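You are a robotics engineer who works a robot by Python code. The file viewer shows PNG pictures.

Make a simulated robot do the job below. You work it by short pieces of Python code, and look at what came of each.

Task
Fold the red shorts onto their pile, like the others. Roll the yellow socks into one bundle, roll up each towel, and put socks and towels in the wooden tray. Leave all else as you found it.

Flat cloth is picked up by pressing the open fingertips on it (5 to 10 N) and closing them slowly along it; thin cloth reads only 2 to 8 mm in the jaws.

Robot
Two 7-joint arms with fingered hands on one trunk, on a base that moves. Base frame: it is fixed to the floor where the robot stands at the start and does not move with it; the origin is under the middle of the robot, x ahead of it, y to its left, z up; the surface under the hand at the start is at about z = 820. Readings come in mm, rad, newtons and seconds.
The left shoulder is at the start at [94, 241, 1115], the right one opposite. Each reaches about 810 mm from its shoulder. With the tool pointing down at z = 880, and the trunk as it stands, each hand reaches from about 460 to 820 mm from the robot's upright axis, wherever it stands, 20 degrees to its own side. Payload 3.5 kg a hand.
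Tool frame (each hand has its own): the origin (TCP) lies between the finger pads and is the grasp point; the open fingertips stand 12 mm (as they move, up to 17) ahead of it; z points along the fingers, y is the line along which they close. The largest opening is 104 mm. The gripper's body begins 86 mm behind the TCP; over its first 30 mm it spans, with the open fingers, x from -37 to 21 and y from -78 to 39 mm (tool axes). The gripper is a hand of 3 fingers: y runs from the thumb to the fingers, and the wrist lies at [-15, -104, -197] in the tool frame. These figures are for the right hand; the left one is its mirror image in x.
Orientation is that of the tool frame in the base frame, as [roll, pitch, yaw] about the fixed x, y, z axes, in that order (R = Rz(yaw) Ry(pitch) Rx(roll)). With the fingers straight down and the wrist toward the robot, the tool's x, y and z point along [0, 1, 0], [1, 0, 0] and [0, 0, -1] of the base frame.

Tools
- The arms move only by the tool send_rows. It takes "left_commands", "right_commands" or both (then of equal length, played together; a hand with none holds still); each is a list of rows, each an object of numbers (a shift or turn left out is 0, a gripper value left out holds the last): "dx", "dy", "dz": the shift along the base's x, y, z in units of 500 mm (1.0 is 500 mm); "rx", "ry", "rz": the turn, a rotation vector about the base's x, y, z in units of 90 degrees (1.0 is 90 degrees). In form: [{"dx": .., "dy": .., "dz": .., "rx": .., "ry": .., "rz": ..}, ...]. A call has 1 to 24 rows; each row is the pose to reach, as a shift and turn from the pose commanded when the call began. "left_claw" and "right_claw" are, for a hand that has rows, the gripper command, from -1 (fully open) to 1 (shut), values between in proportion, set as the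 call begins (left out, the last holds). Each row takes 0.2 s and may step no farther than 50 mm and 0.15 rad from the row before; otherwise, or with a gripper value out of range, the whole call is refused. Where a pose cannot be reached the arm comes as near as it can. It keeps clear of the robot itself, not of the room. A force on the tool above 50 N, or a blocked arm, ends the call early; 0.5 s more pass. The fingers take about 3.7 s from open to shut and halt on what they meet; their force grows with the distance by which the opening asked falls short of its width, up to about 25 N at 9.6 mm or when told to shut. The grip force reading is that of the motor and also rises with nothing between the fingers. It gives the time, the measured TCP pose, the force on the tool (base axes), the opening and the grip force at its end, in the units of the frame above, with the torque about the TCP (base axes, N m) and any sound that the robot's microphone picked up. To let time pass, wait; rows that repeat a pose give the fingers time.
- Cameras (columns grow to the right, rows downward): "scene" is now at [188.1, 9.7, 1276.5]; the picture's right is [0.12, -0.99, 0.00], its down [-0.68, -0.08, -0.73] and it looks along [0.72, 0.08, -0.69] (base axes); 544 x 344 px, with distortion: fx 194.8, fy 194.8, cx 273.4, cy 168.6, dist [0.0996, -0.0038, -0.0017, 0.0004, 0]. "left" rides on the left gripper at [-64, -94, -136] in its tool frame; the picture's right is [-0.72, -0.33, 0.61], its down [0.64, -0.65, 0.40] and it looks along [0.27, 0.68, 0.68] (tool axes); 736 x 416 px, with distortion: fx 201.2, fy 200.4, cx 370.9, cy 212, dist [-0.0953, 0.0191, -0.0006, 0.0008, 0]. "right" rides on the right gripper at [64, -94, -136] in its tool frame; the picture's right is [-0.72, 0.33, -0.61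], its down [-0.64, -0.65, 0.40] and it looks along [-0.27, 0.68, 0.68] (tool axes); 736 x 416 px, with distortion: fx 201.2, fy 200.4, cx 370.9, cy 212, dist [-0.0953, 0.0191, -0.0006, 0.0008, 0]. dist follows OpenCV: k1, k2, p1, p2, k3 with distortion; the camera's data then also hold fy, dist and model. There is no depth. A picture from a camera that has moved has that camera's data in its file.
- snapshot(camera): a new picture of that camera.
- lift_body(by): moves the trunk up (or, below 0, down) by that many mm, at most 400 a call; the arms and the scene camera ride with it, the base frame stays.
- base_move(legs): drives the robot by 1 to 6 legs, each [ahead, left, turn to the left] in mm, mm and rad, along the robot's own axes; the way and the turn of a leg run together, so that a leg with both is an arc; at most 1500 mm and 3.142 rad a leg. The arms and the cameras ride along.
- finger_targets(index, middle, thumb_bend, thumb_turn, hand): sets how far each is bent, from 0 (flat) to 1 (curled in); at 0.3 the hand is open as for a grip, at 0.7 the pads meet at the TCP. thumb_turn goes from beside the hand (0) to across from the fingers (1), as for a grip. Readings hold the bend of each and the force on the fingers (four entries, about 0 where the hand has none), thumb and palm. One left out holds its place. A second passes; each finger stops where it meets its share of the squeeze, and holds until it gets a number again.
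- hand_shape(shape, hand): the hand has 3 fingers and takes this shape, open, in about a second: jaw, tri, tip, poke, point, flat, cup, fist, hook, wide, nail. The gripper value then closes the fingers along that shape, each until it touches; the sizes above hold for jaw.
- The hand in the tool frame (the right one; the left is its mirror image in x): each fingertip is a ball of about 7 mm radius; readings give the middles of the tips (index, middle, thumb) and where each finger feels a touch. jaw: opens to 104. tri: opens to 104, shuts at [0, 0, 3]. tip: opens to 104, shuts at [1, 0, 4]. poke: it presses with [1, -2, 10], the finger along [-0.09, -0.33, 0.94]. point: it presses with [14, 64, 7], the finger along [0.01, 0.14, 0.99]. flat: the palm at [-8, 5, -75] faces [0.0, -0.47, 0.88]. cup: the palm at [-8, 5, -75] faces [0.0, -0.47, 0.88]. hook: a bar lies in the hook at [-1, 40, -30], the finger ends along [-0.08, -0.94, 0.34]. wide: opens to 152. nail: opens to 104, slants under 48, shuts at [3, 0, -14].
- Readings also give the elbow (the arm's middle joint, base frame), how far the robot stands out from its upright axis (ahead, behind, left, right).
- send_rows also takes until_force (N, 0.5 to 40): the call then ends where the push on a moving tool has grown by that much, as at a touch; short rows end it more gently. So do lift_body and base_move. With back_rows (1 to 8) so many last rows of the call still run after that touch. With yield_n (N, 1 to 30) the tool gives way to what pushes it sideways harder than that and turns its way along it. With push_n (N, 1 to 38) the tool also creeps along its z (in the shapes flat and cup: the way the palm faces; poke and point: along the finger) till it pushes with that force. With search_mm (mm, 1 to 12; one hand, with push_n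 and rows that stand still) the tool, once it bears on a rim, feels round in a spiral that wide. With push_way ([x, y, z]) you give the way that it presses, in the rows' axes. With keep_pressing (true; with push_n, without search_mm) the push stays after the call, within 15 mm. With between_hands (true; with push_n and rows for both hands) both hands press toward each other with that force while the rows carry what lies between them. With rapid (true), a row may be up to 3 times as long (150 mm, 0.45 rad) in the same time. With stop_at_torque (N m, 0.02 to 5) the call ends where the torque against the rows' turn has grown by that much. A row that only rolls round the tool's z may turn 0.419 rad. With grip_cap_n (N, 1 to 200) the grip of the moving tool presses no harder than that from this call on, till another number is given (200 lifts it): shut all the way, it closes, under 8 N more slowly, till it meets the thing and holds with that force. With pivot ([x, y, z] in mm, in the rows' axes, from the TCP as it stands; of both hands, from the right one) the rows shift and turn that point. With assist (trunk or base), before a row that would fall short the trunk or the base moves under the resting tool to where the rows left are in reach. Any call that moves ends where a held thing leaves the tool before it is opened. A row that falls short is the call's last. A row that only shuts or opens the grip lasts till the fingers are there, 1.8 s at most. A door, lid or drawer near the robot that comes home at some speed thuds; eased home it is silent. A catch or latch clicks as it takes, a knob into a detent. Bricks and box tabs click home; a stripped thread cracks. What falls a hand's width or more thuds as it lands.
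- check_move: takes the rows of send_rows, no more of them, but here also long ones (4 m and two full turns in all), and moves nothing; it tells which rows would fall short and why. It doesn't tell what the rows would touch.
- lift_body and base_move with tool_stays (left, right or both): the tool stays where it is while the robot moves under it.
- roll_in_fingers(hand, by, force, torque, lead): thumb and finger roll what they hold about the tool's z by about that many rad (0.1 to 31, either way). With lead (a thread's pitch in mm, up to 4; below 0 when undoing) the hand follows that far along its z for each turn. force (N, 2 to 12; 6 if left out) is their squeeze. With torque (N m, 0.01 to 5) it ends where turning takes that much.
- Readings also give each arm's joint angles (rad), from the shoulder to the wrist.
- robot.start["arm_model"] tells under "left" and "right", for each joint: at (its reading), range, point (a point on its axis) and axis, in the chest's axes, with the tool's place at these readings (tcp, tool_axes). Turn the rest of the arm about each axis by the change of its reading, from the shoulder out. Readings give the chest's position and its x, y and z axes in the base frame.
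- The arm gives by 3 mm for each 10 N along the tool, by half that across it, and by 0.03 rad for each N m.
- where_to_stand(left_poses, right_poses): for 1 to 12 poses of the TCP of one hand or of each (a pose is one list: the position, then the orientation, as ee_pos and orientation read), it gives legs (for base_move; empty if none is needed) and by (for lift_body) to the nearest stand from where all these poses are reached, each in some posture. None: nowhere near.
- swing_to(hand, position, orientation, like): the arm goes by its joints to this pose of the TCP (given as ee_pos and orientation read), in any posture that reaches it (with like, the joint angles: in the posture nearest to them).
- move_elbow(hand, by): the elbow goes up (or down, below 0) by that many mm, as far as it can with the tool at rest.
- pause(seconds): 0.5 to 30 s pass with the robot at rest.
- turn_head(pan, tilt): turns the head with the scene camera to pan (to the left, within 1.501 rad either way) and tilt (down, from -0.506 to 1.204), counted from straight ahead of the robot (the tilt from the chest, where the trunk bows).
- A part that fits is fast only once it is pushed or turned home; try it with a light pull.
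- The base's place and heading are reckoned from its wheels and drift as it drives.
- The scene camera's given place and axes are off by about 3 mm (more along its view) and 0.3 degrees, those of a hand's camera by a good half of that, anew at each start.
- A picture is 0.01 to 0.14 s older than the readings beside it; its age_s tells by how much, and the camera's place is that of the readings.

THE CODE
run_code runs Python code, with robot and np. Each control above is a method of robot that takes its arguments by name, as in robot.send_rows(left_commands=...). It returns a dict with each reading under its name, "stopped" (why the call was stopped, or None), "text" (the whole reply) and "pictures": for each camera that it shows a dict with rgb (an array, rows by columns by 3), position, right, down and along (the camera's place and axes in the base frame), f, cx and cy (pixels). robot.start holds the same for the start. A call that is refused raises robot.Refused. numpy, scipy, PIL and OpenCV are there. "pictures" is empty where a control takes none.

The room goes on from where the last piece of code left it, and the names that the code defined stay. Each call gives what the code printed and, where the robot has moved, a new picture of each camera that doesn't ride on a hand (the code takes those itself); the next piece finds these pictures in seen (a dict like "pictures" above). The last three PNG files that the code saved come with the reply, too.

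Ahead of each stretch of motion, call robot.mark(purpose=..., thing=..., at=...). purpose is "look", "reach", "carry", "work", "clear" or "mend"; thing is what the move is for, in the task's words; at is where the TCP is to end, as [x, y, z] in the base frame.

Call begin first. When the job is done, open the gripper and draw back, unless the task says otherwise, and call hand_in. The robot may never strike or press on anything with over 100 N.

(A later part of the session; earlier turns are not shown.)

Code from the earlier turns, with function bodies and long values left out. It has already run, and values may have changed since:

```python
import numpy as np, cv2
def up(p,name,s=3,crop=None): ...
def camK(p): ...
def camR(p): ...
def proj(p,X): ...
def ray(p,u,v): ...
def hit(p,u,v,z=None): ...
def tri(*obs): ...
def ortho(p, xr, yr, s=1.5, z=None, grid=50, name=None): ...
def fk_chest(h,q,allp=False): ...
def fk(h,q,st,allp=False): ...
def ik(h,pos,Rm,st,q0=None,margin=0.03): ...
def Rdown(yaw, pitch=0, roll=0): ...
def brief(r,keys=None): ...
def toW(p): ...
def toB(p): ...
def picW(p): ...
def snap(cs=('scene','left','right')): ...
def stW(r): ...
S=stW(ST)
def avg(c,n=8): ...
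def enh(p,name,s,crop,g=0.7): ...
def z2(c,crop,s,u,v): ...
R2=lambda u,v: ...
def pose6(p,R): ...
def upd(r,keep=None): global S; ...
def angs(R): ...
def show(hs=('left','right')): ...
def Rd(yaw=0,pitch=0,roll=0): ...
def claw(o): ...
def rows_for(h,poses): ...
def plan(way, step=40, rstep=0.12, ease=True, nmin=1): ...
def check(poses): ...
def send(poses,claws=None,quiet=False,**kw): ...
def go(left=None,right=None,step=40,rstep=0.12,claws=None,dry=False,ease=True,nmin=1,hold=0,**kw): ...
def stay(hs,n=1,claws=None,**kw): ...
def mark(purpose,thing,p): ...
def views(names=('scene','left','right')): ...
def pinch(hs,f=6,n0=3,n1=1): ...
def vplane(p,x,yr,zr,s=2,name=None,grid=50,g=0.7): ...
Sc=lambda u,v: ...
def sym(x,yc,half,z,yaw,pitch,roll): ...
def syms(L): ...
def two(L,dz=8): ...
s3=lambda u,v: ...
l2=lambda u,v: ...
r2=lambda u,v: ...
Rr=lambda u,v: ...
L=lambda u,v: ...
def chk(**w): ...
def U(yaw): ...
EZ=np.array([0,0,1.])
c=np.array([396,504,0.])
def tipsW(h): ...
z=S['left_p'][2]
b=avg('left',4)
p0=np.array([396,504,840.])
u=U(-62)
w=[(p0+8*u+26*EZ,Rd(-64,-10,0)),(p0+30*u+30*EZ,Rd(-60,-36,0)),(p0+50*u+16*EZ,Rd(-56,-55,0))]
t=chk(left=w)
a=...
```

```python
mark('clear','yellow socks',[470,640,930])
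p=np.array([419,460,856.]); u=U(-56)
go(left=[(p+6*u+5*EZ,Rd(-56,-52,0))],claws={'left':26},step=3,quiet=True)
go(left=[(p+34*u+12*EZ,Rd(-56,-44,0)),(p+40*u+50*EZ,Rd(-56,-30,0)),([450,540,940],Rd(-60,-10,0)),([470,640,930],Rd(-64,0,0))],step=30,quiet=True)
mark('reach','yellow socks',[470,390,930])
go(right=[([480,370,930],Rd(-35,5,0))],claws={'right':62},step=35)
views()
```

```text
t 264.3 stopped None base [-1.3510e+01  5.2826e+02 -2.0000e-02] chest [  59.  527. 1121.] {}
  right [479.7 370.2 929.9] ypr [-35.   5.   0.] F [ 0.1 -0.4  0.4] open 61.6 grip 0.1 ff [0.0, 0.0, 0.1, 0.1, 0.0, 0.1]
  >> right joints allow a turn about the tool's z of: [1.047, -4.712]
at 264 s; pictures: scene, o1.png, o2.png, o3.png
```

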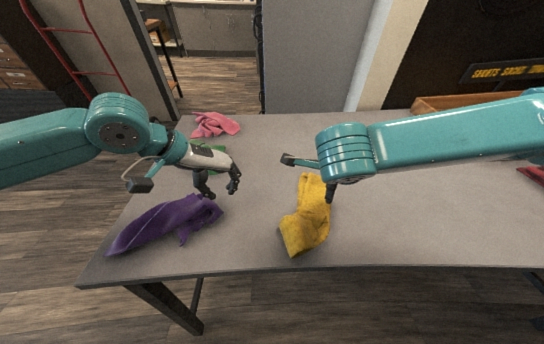

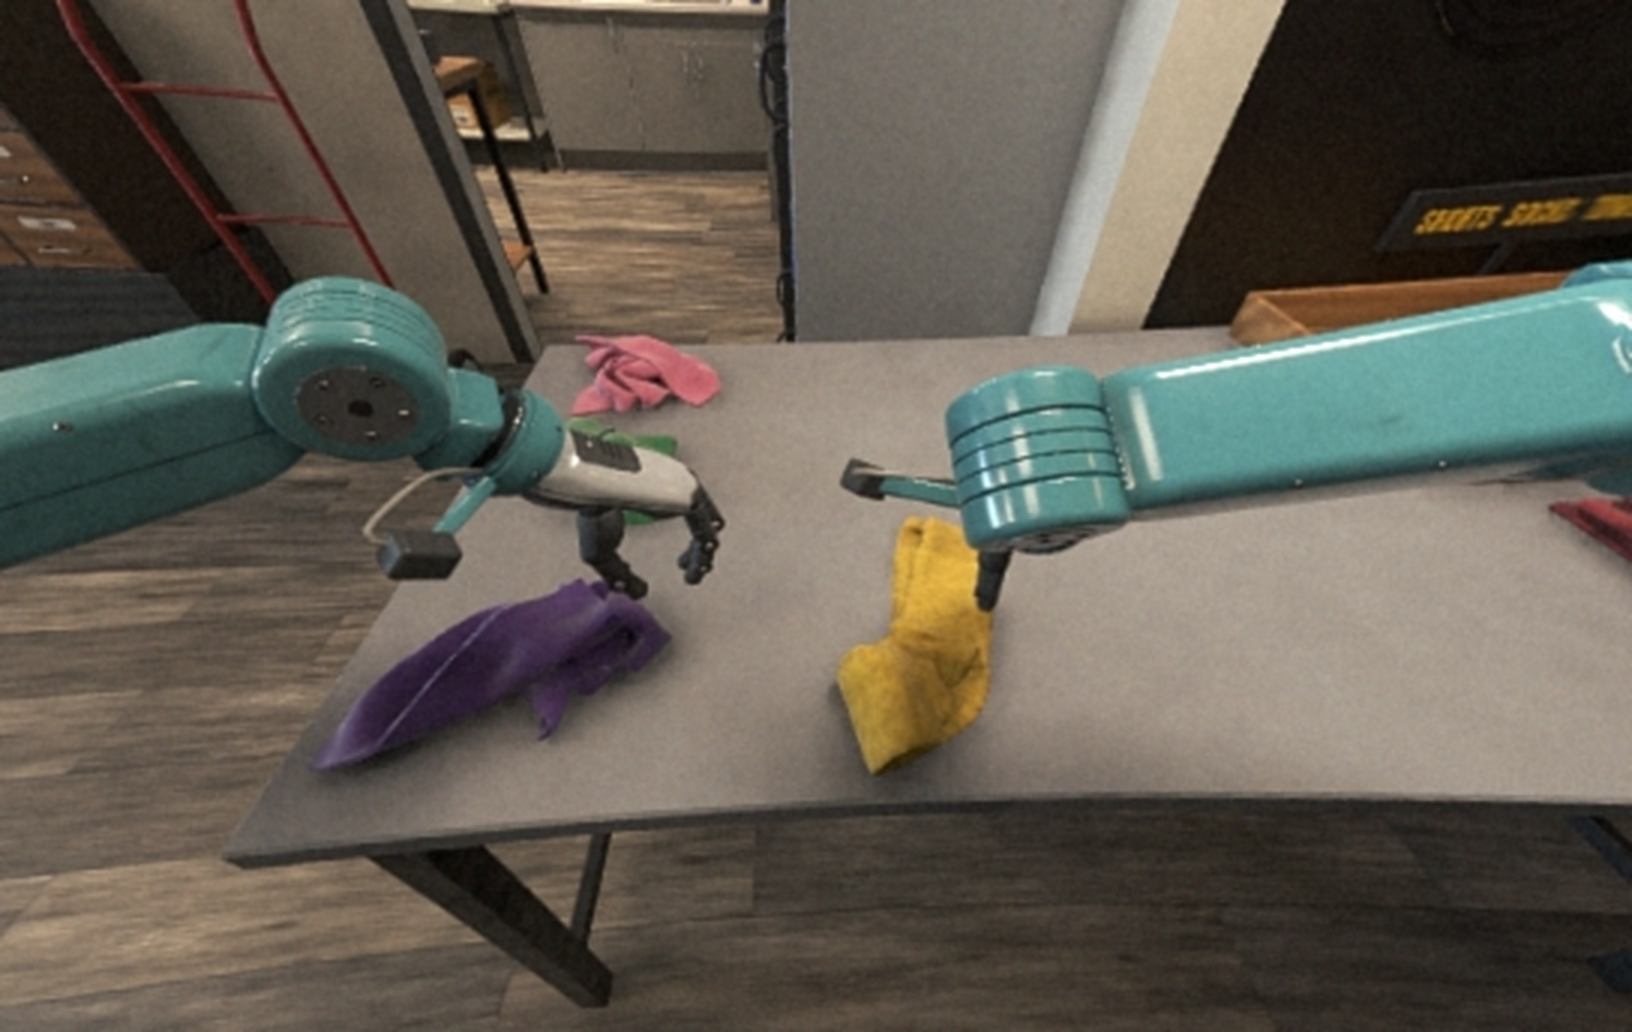

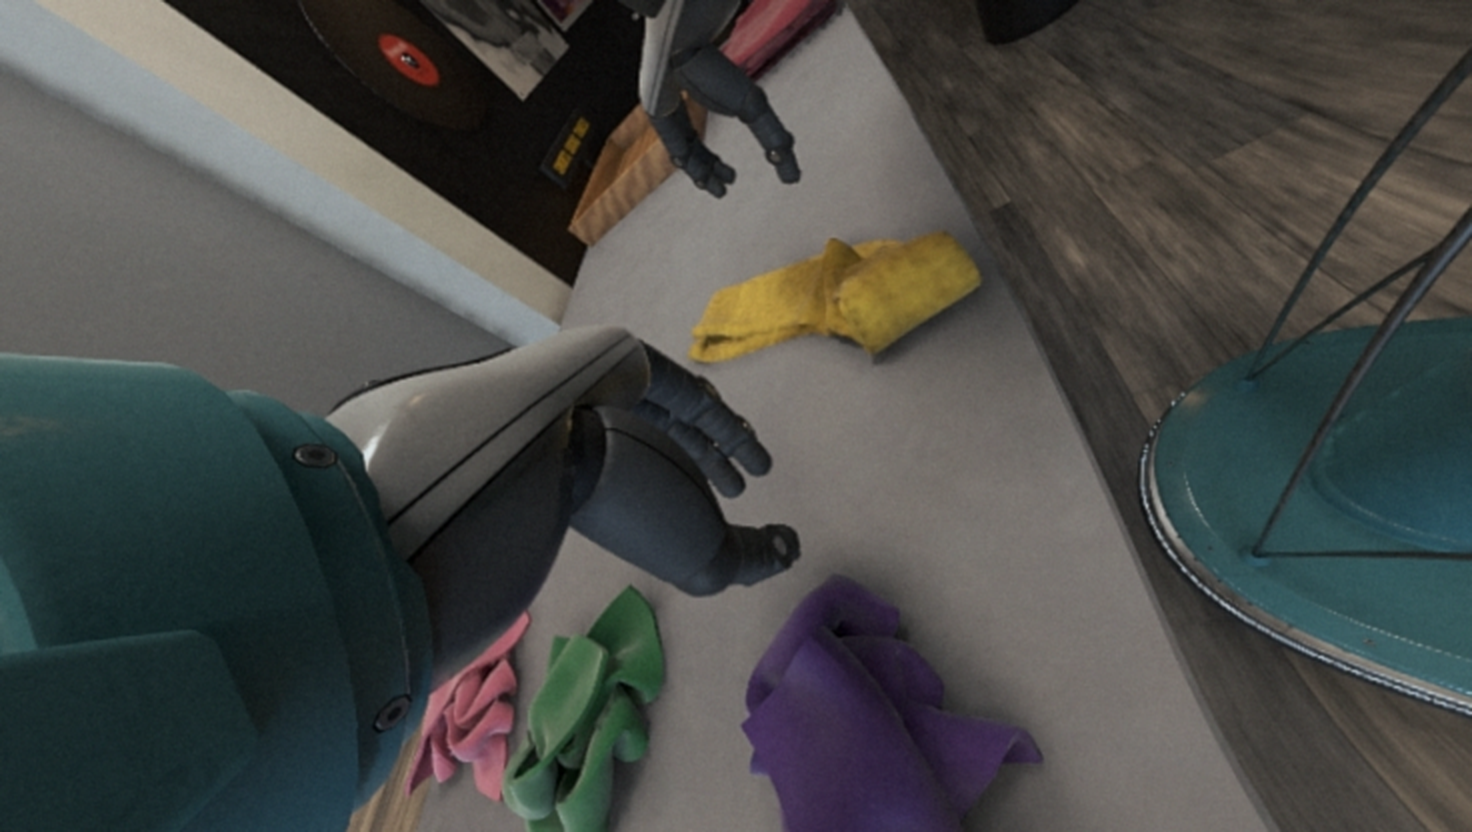

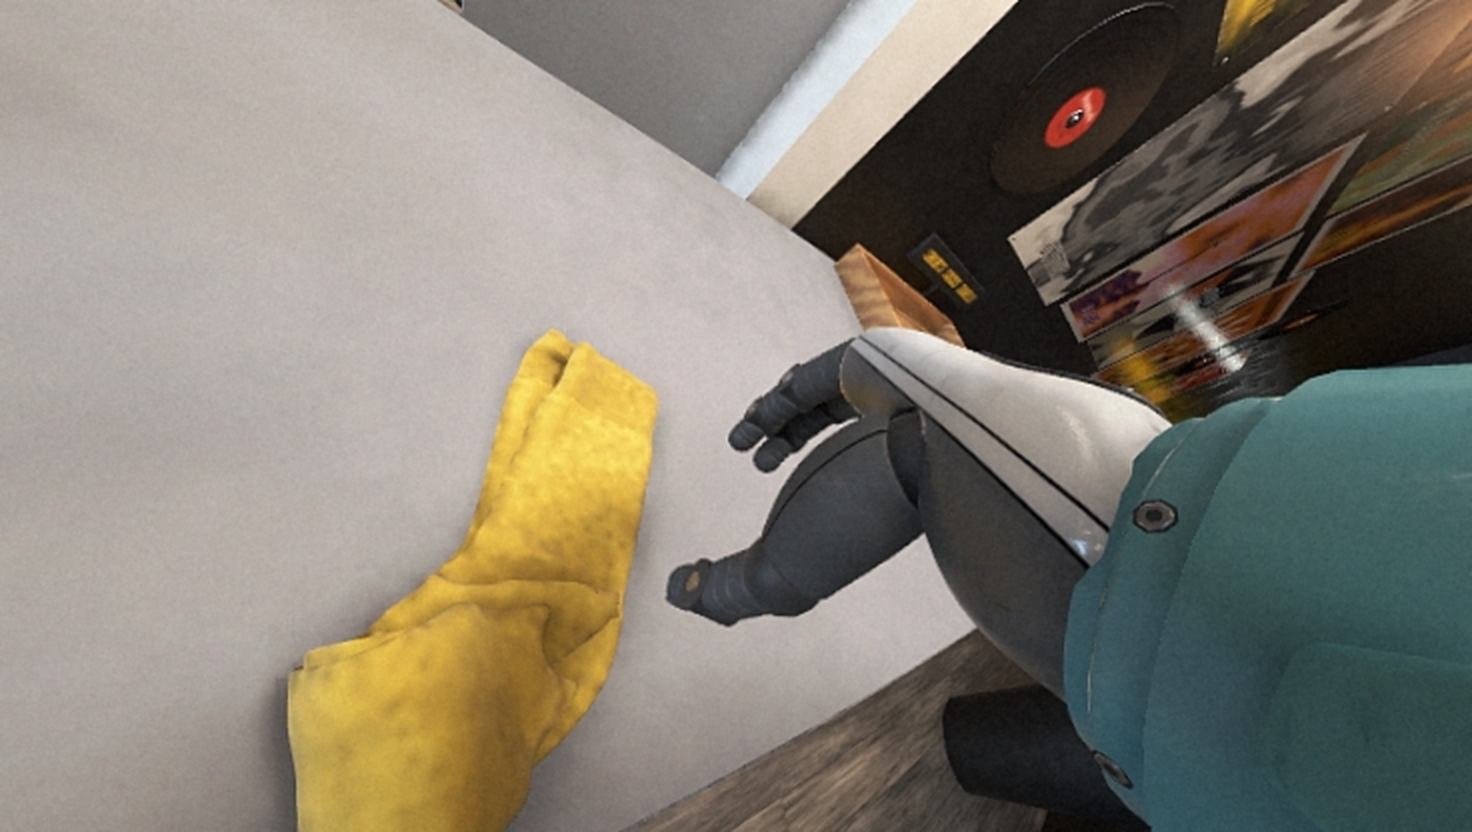

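```python
a=avg('scene',5); b=avg('left',4); c_=avg('right',3)
ortho(a,(340,660),(330,560),3.2,z=838,grid=20,name='o1.png')
ortho(c_,(340,660),(330,560),3.2,z=838,grid=20,name='o2.png')
enh(a,'o3.png',12,(265,165,345,270),0.8)
```

```text
scene noise 2.4454229366165072
left noise 1.7875851362179487
right noise 3.861484897575251
at 264 s; pictures: o1.png, o2.png, o3.png
```

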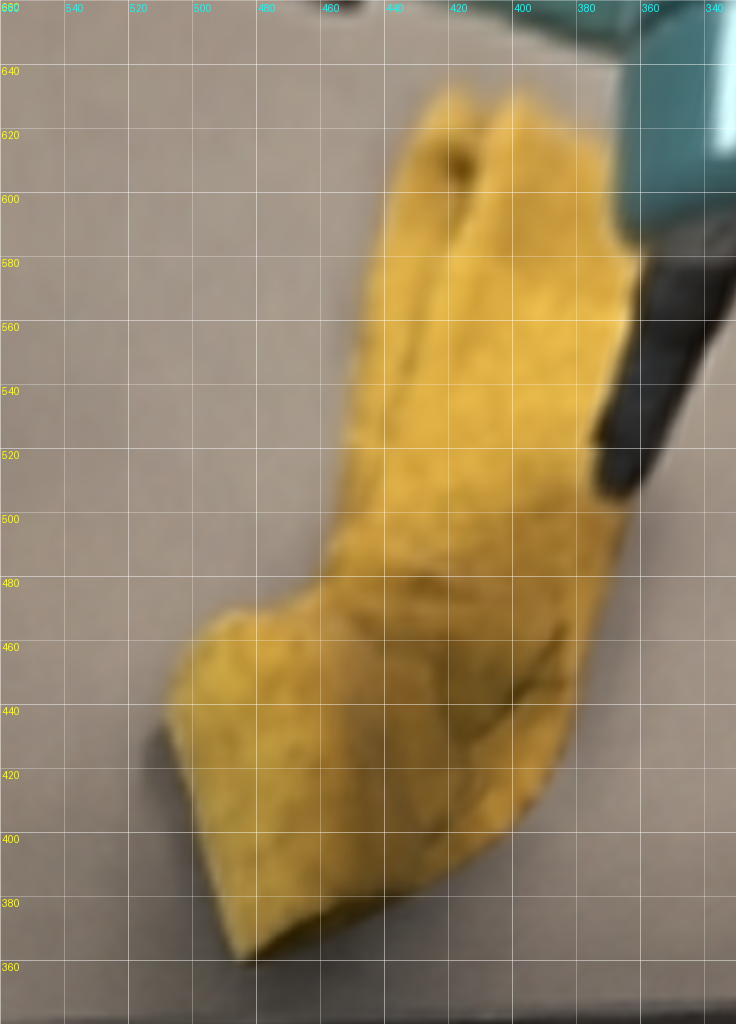

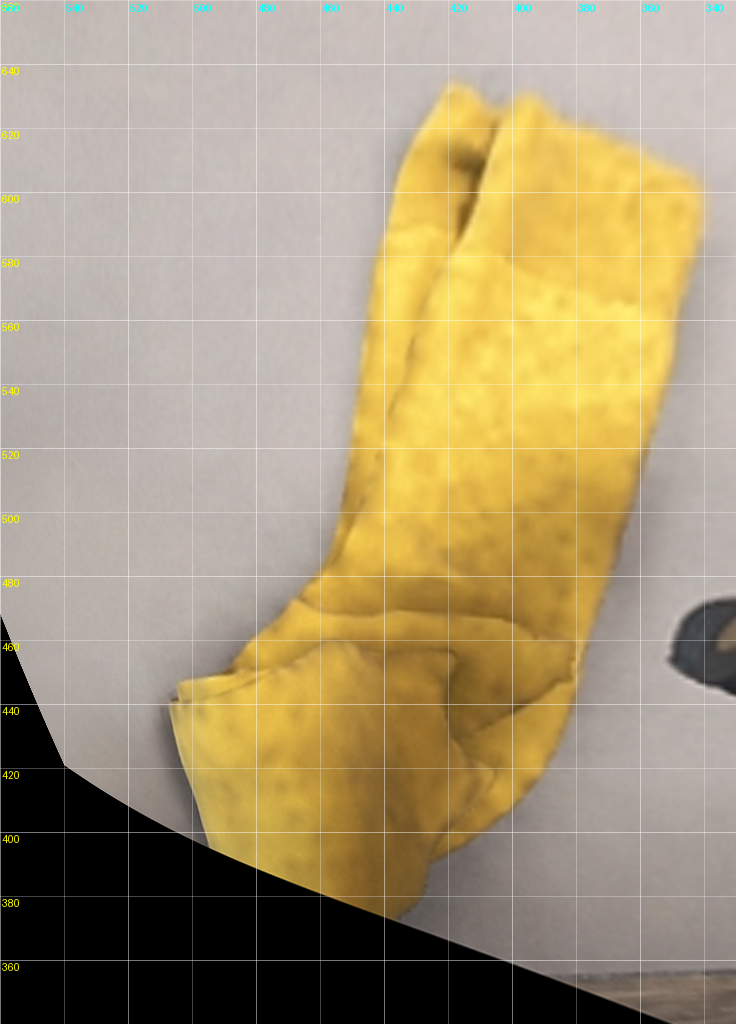

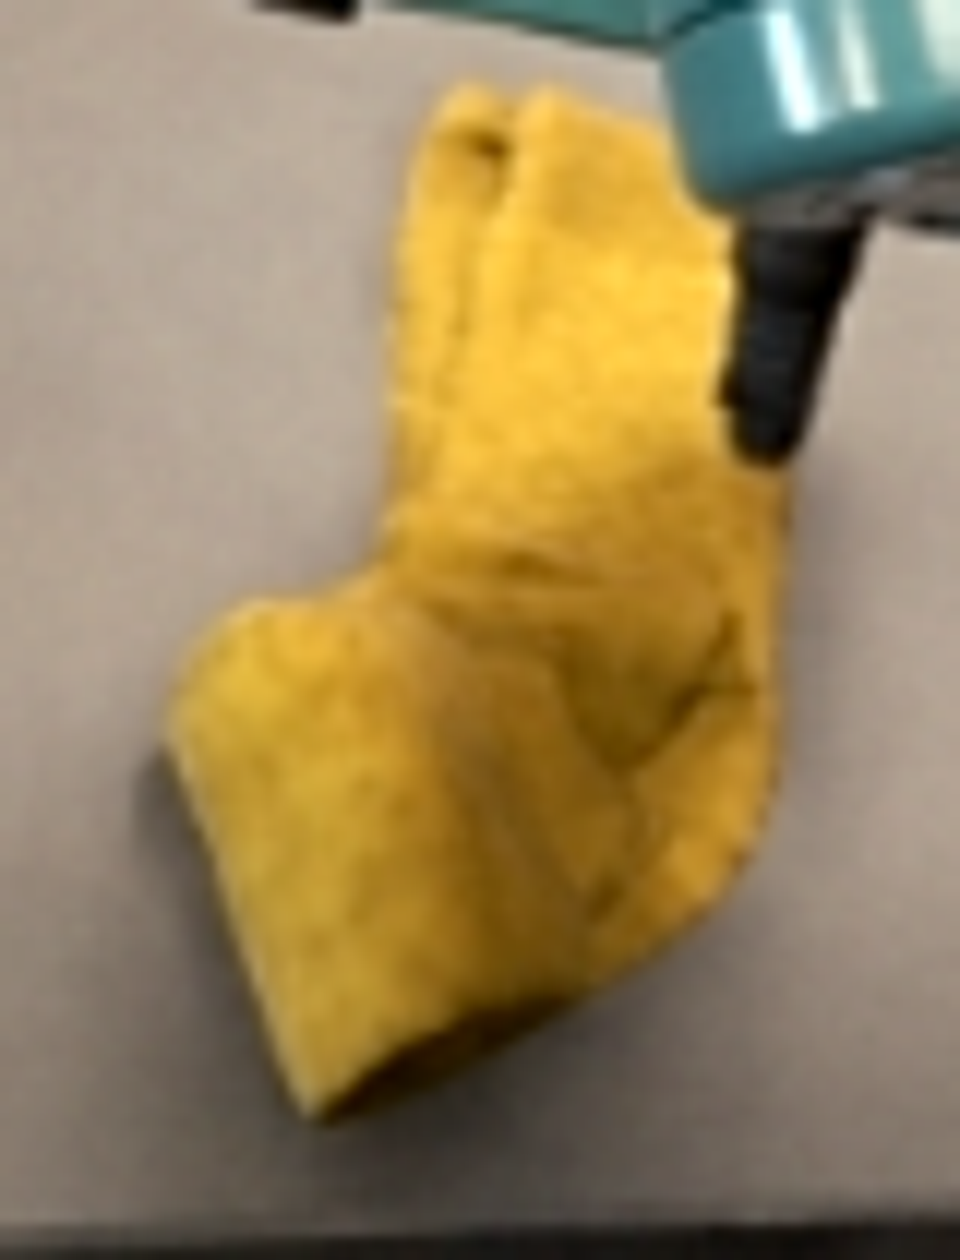

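```python
B=np.array([402,496,0.])
for h in ('right','left'):
  for yaw in (-70,-60,-50):
    for pt in (20,30):
        u=U(yaw)
        w=[(B+18*u+880*EZ,Rd(yaw,pt,0)),(B+18*u+846*EZ,None),(B+45*u+875*EZ,Rd(yaw+10,-10,0)),(B+62*U(-60)+862*EZ,Rd(-45,-50,0))]
        t=check(plan({h:w},100,0.4)) 
        print(h,yaw,pt,t[:220].replace('\n',' ') if 'short' in t else 'ok')
```

```text
right -70 20 ok
right -70 30 ok
right -60 20 ok
right -60 30 ok
right -50 20 ok
right -50 30 ok
left -70 20 left hand would fall short: row 5, 6, 7 (row 5: the arm would meet the other arm; short by 11.0 mm and 0.314 rad; no clear posture reaches the last pose from here; it does with the base 0.0 mm ahead and -100.0 to the lef
left -70 30 left hand would fall short: row 5, 6, 7 (row 5: the arm would meet the other arm; short by 9.0 mm and 0.279 rad; no clear posture reaches the last pose from here; it does with the base 0.0 mm ahead and -100.0 to the left
left -60 20 left hand would fall short: row 5, 6, 7 (row 5: the arm would meet the other arm; short by 11.0 mm and 0.279 rad; no clear posture reaches the last pose from here; it does with the base 0.0 mm ahead and -100.0 to the lef
left -60 30 left hand would fall short: row 5, 6, 7 (row 5: the arm would meet the other arm; short by 8.0 mm and 0.227 rad; no clear posture reaches the last pose from here; it does with the base 0.0 mm ahead and -100.0 to the left
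left -50 20 left hand would fall short: row 5, 6, 7 (row 5: the arm would meet the other arm; short by 11.0 mm and 0.262 rad; no clear posture reaches the last pose from here; it does with the base 0.0 mm ahead and -100.0 to the lef
left -50 30 left hand would fall short: row 5, 6, 7 (row 5: the arm would meet the other arm; short by 8.0 mm and 0.227 rad; no clear posture reaches the last pose from here; it does with the base 0.0 mm ahead and -100.0 to the left
at 264 s; pictures: scene
```

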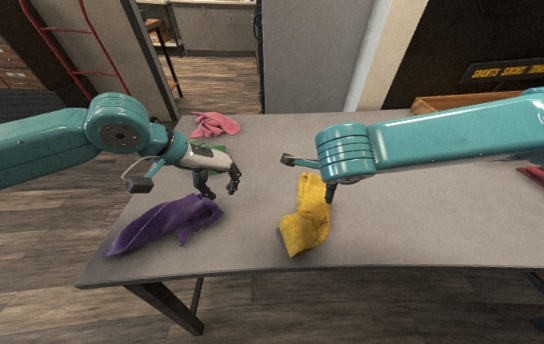

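```python
def gpose(B,yaw,pt,op,back=9,zt=829.3):
    r=op/2+9; th=np.radians(pt)
    f=-back+r*np.cos(th)-3.4*np.sin(th); z=zt+r*np.sin(th)+3.4*np.cos(th)
    return np.array([B[0],B[1],0.])+f*U(yaw)+z*EZ
B=np.array([400,496,0.]); yaw=-68; u=U(yaw)
g=gpose(B,yaw,25,46); print(g)
mark('reach','yellow socks',g)
go(left=[([530,660,945],None),([560,665,950],None),([560,665,950],None)],right=[([440,440,915],Rd(-52,15,0)),(g-8*u+36*EZ,Rd(yaw,25,0)),(g,None)],claws={'right':48},step=25)
print(tipsW('right'))
mark('work','yellow socks',g)
g2=g+6*u; g2[2]=840.5
go(right=[(g2,None)],claws={'right':10},step=1.5,ease=False,hold=2)
print(tipsW('right'))
views()
```

```text
[406.95455159 478.78688079 845.90523085]
t 266.4 stopped None base [-1.3510e+01  5.2826e+02 -2.0000e-02] chest [  59.  527. 1123.] {}
  left [560.  665.6 950.4] ypr [-64.   0.   0.] F [-0.  -0.5  0.2] open 27.5 grip 0.0 ff [0.0, 0.0, 0.0, 0.0, 0.1, 0.1]
  right [406.3 479.  845.8] ypr [-68.  25.  -0.] F [0.7 0.2 1.9] open 46.9 grip 0.0 ff [0.0, 0.0, 0.0, 0.1, 0.3, 0.1]
  >> left joints allow a turn about the tool's z of: [1.396, -3.491]
  >> right joints allow a turn about the tool's z of: [0.0, -2.618]
[[422.31554446 453.41536845 855.23078486]
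 [407.67535728 447.4753051  855.61881428]
 [395.8180728  505.28513898 829.38681261]]
t 268.5 stopped None base [-1.3510e+01  5.2826e+02 -2.0000e-02] chest [  58.  527. 1123.] {}
  right [408.7 473.5 841.2] ypr [-68.  25.  -0.] F [0.4 0.6 3.3] open 9.0 grip 3.1 ff [0.0, 0.0, 0.0, 0.1, 0.0, 0.0]
  >> right joints allow a turn about the tool's z of: [0.0, -2.618]
[[418.23865085 464.74781208 842.10137803]
 [402.9095724  458.11023868 842.43600205]
 [406.59759823 481.50002806 833.42732745]]
at 268 s; pictures: scene, o1.png, o2.png, o3.png
```

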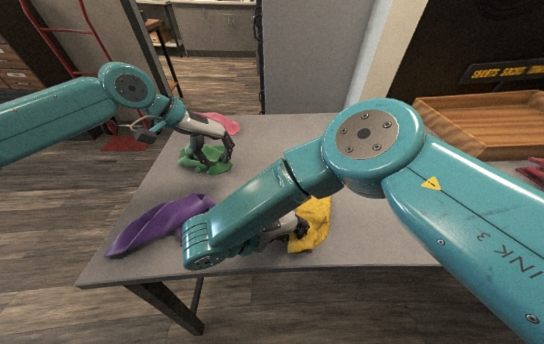

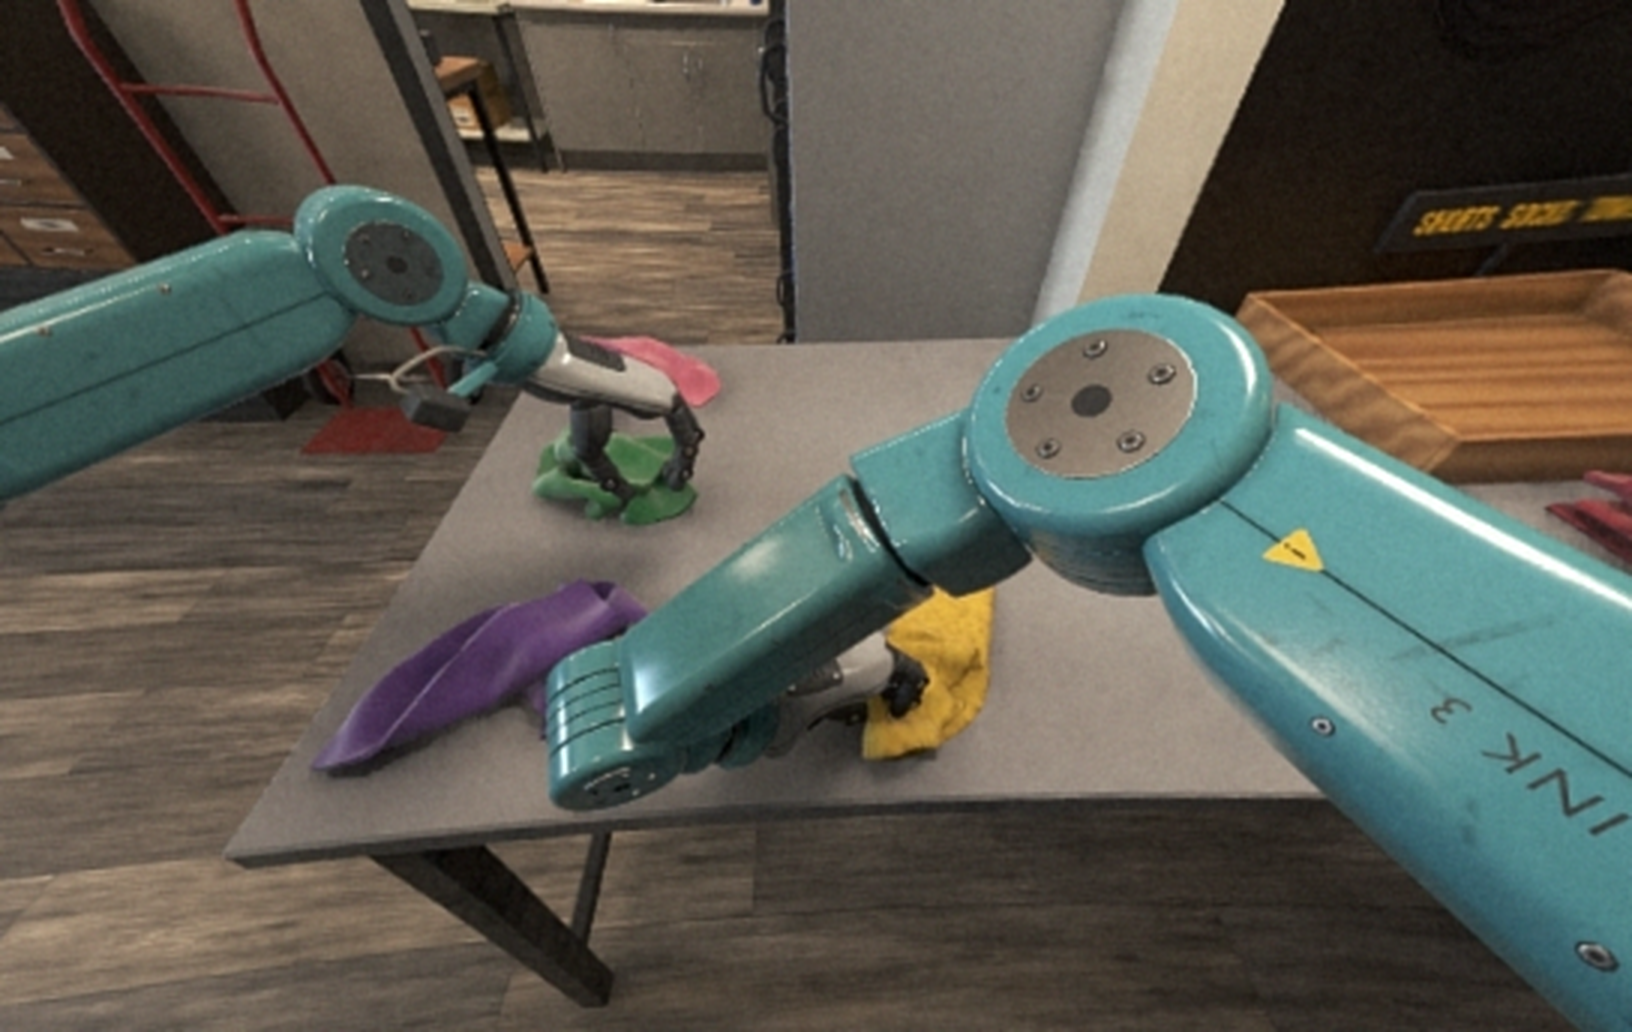

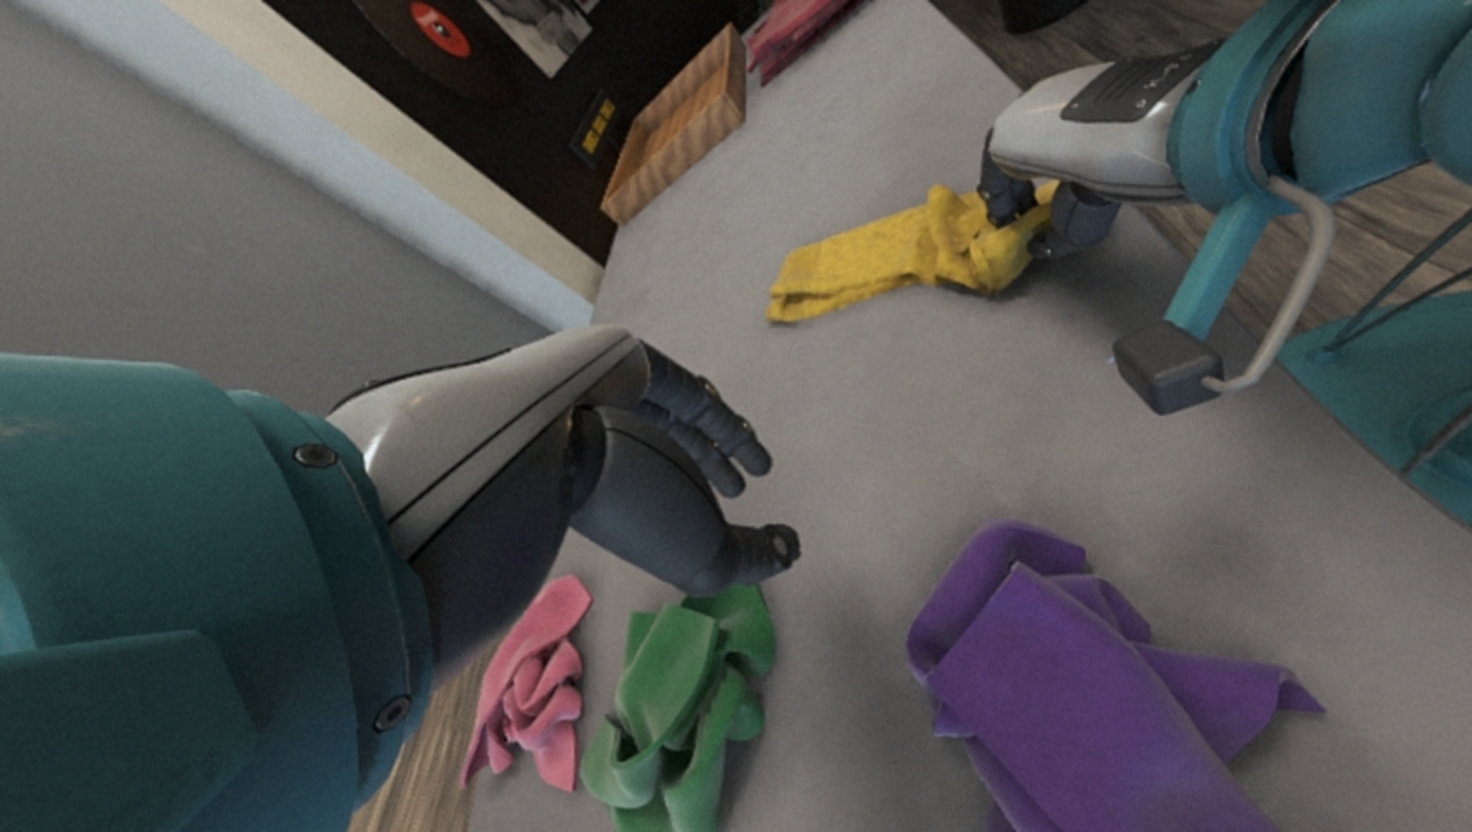

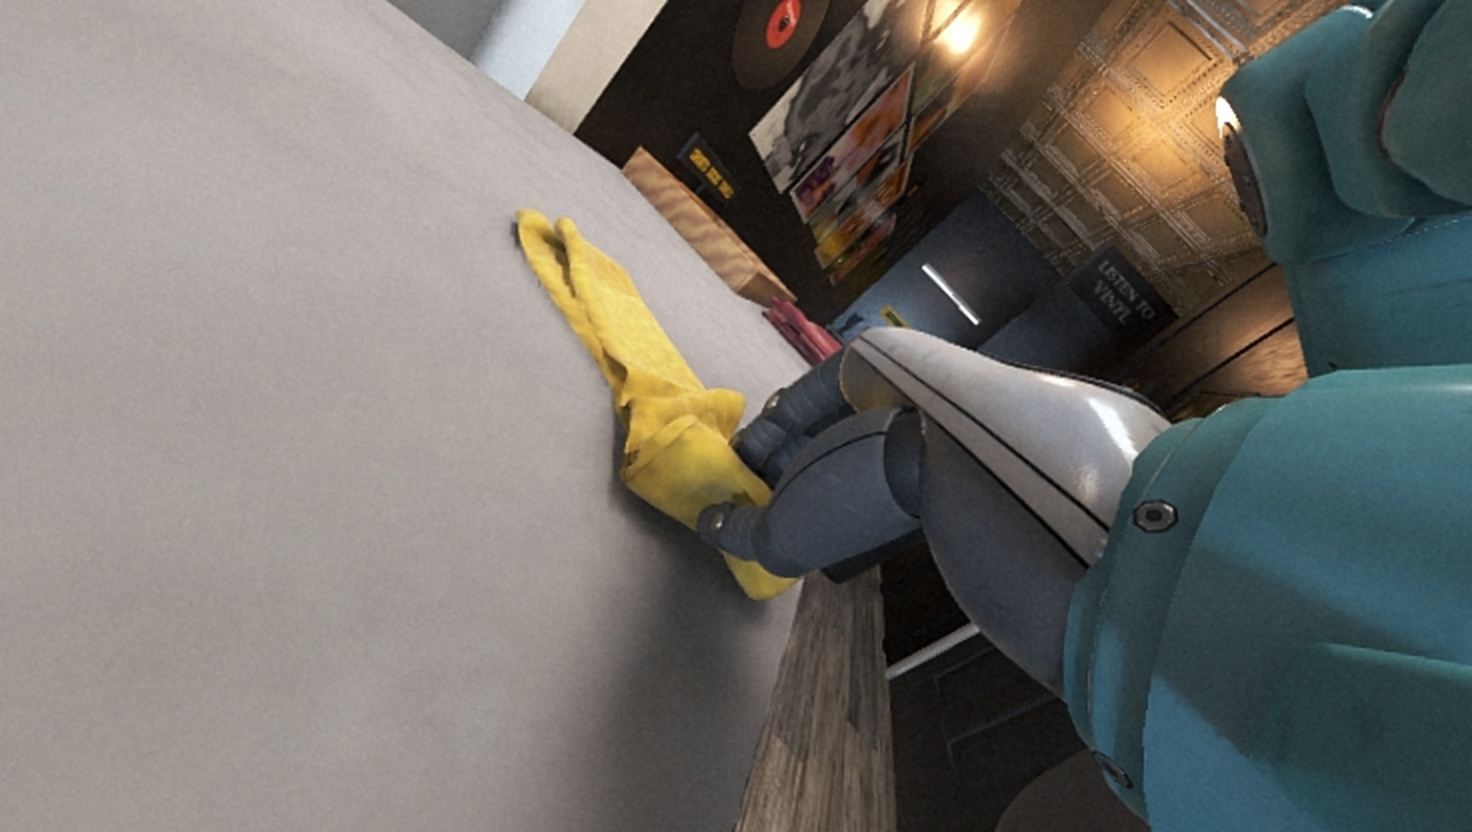

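```python
w=[([412,466,868],Rd(-64,5,0)),([426,446,880],Rd(-50,-25,0)),([446,427,862],Rd(-35,-52,0))]
t=chk(right=w); print(t[:300] if 'short' in t else 'ok')
if 'short' not in t:
    mark('work','yellow socks',w[-1][0])
    go(right=w,step=15)
    views()
```

```text
ok
t 271.8 stopped None base [-1.3510e+01  5.2826e+02 -2.0000e-02] chest [  59.  527. 1121.] {}
  right [445.7 427.2 862.2] ypr [-35. -52.   0.] F [ 0.6 -0.7 -0.1] open 6.8 grip 0.3 ff [0.0, 0.0, 0.1, 0.1, 0.1, 0.0]
  >> right joints allow a turn about the tool's z of: [1.222, -2.618]
at 272 s; pictures: scene, o1.png, o2.png, o3.png
```

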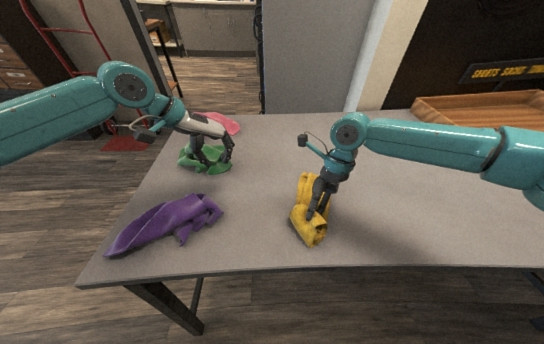

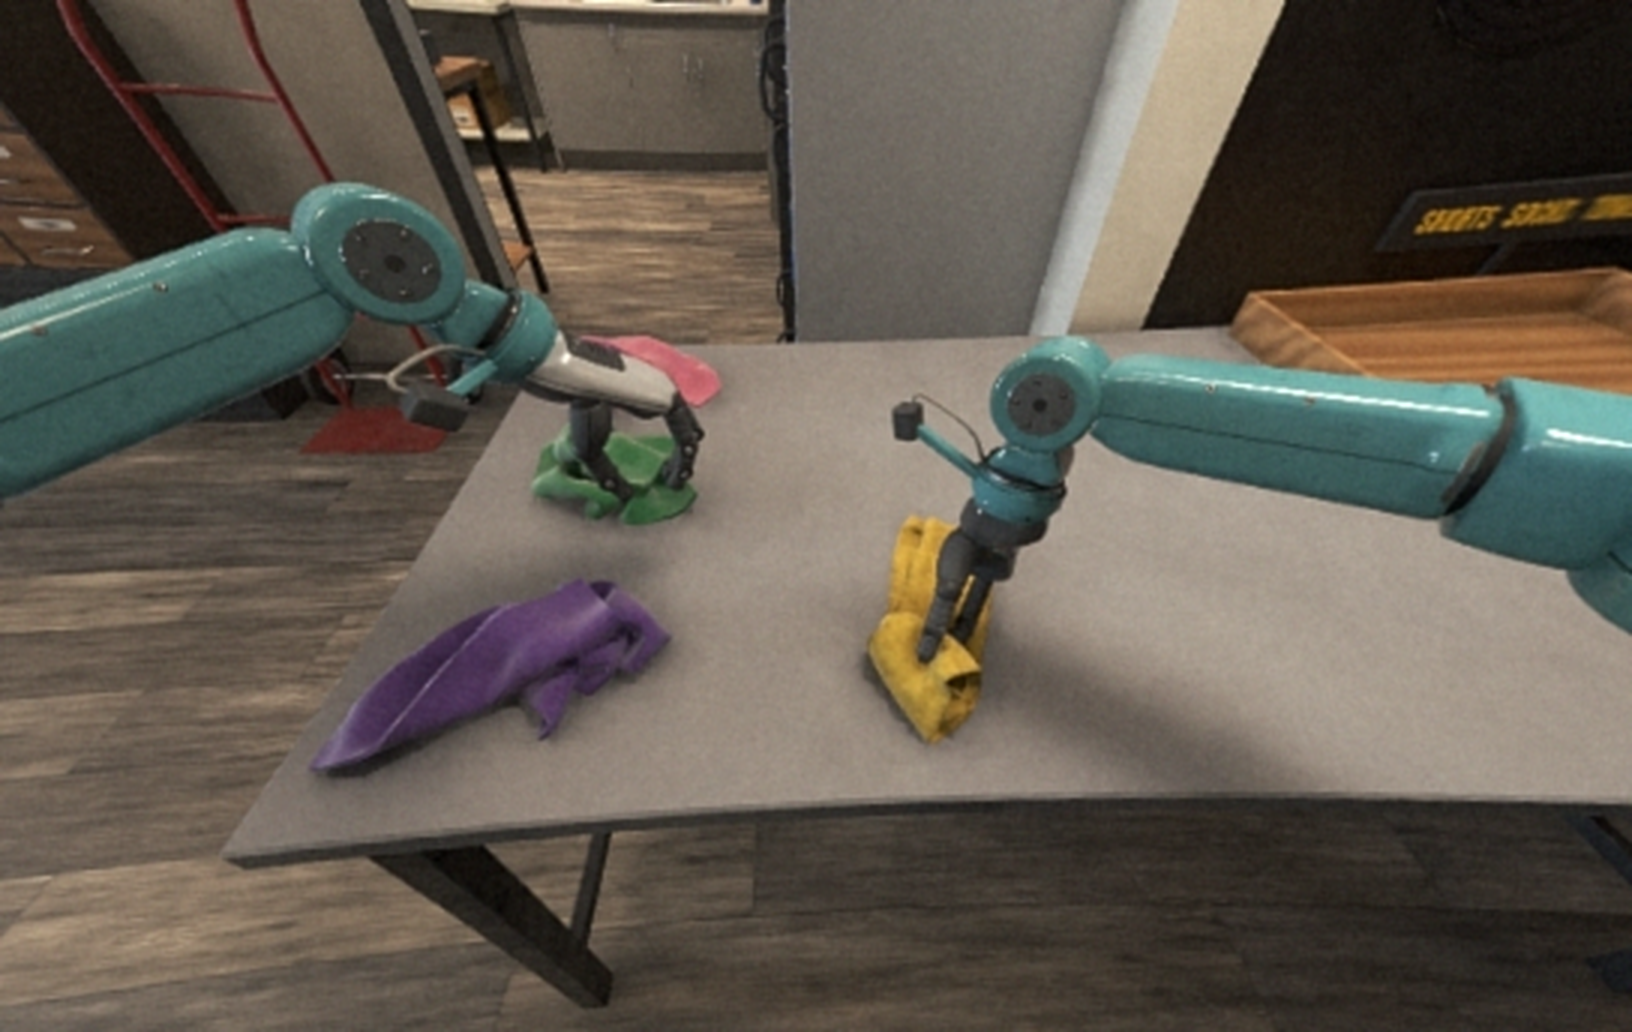

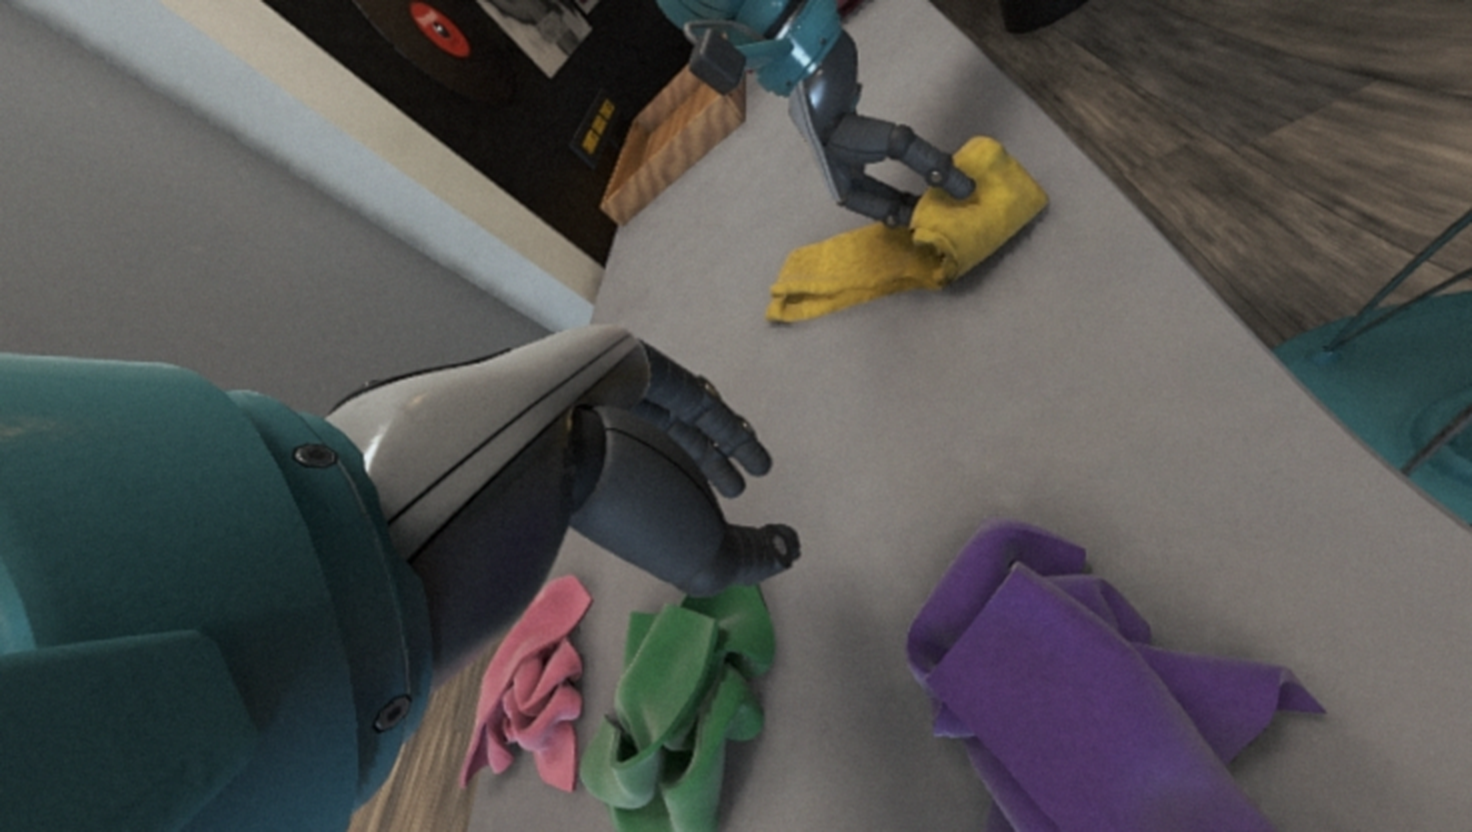

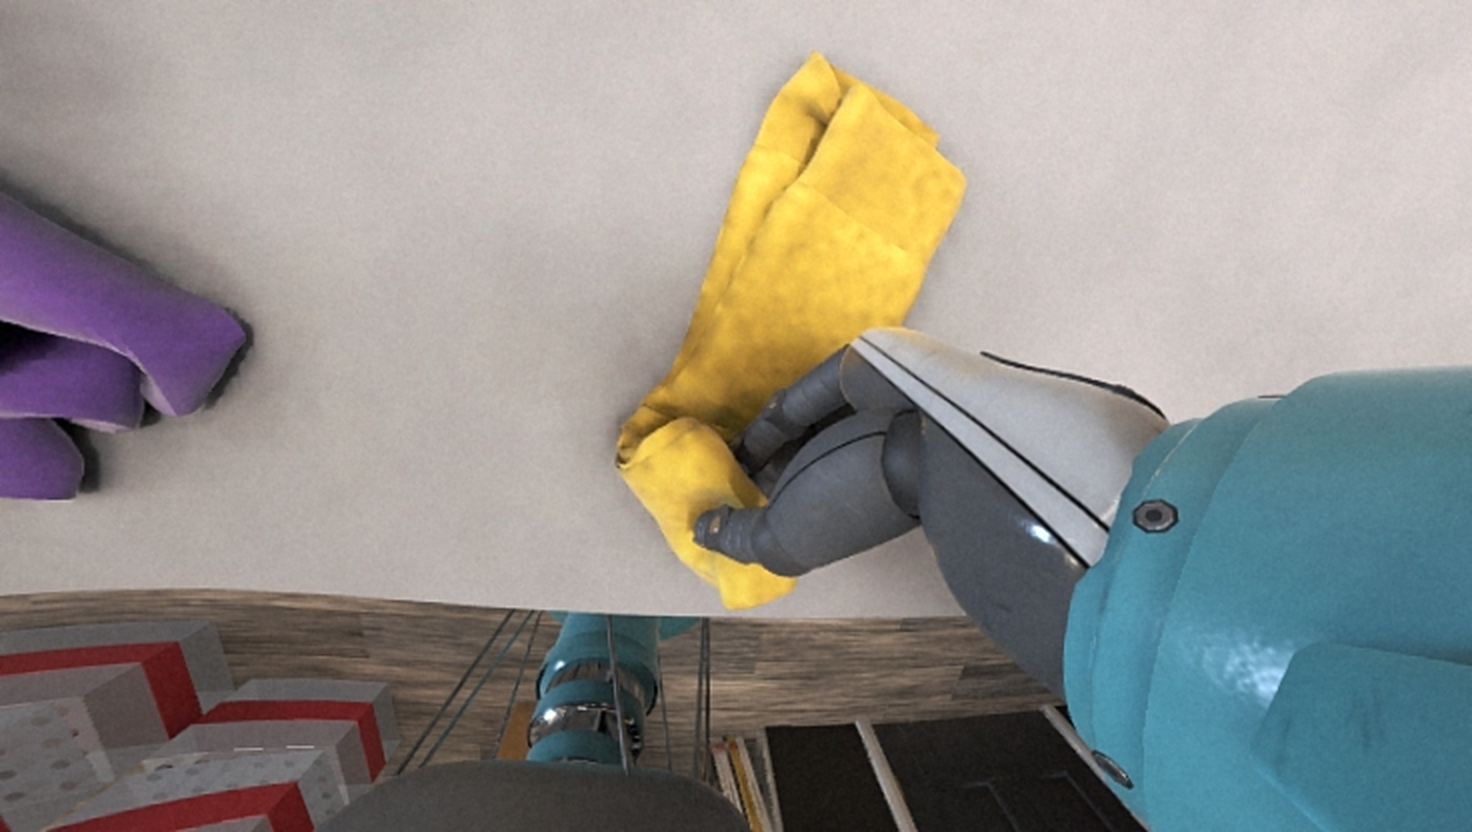

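```python
w=[([453,423,858],Rd(-24,-66,0))]
t=chk(right=w); print(t[:300] if 'short' in t else 'ok')
if 'short' not in t:
    mark('work','yellow socks',w[-1][0])
    go(right=w,step=10,quiet=True)
    p=np.array([453,423,858.]); u=U(-24)
    mark('clear','yellow socks',[440,435,905])
    go(right=[(p+5*u+4*EZ,Rd(-24,-63,0))],claws={'right':24},step=3,quiet=True)
    go(right=[(p+32*u+10*EZ,Rd(-24,-55,0)),(p+36*u+45*EZ,Rd(-24,-35,0)),(p-22*u+55*EZ,Rd(-30,12,0))],claws={'right':44},step=25)
    views()
```

```text
ok
t 277.2 stopped None base [-1.3510e+01  5.2826e+02 -2.0000e-02] chest [  58.  527. 1124.] {}
  right [432.5 431.9 913. ] ypr [-30.  12.   0.] F [ 1.2 -0.4  0.6] open 45.3 grip 0.2 ff [0.1, 0.0, 0.1, 0.1, 0.0, 0.0]
  >> right joints allow a turn about the tool's z of: [0.698, -1.745]
at 277 s; pictures: scene, o1.png, o2.png, o3.png
```

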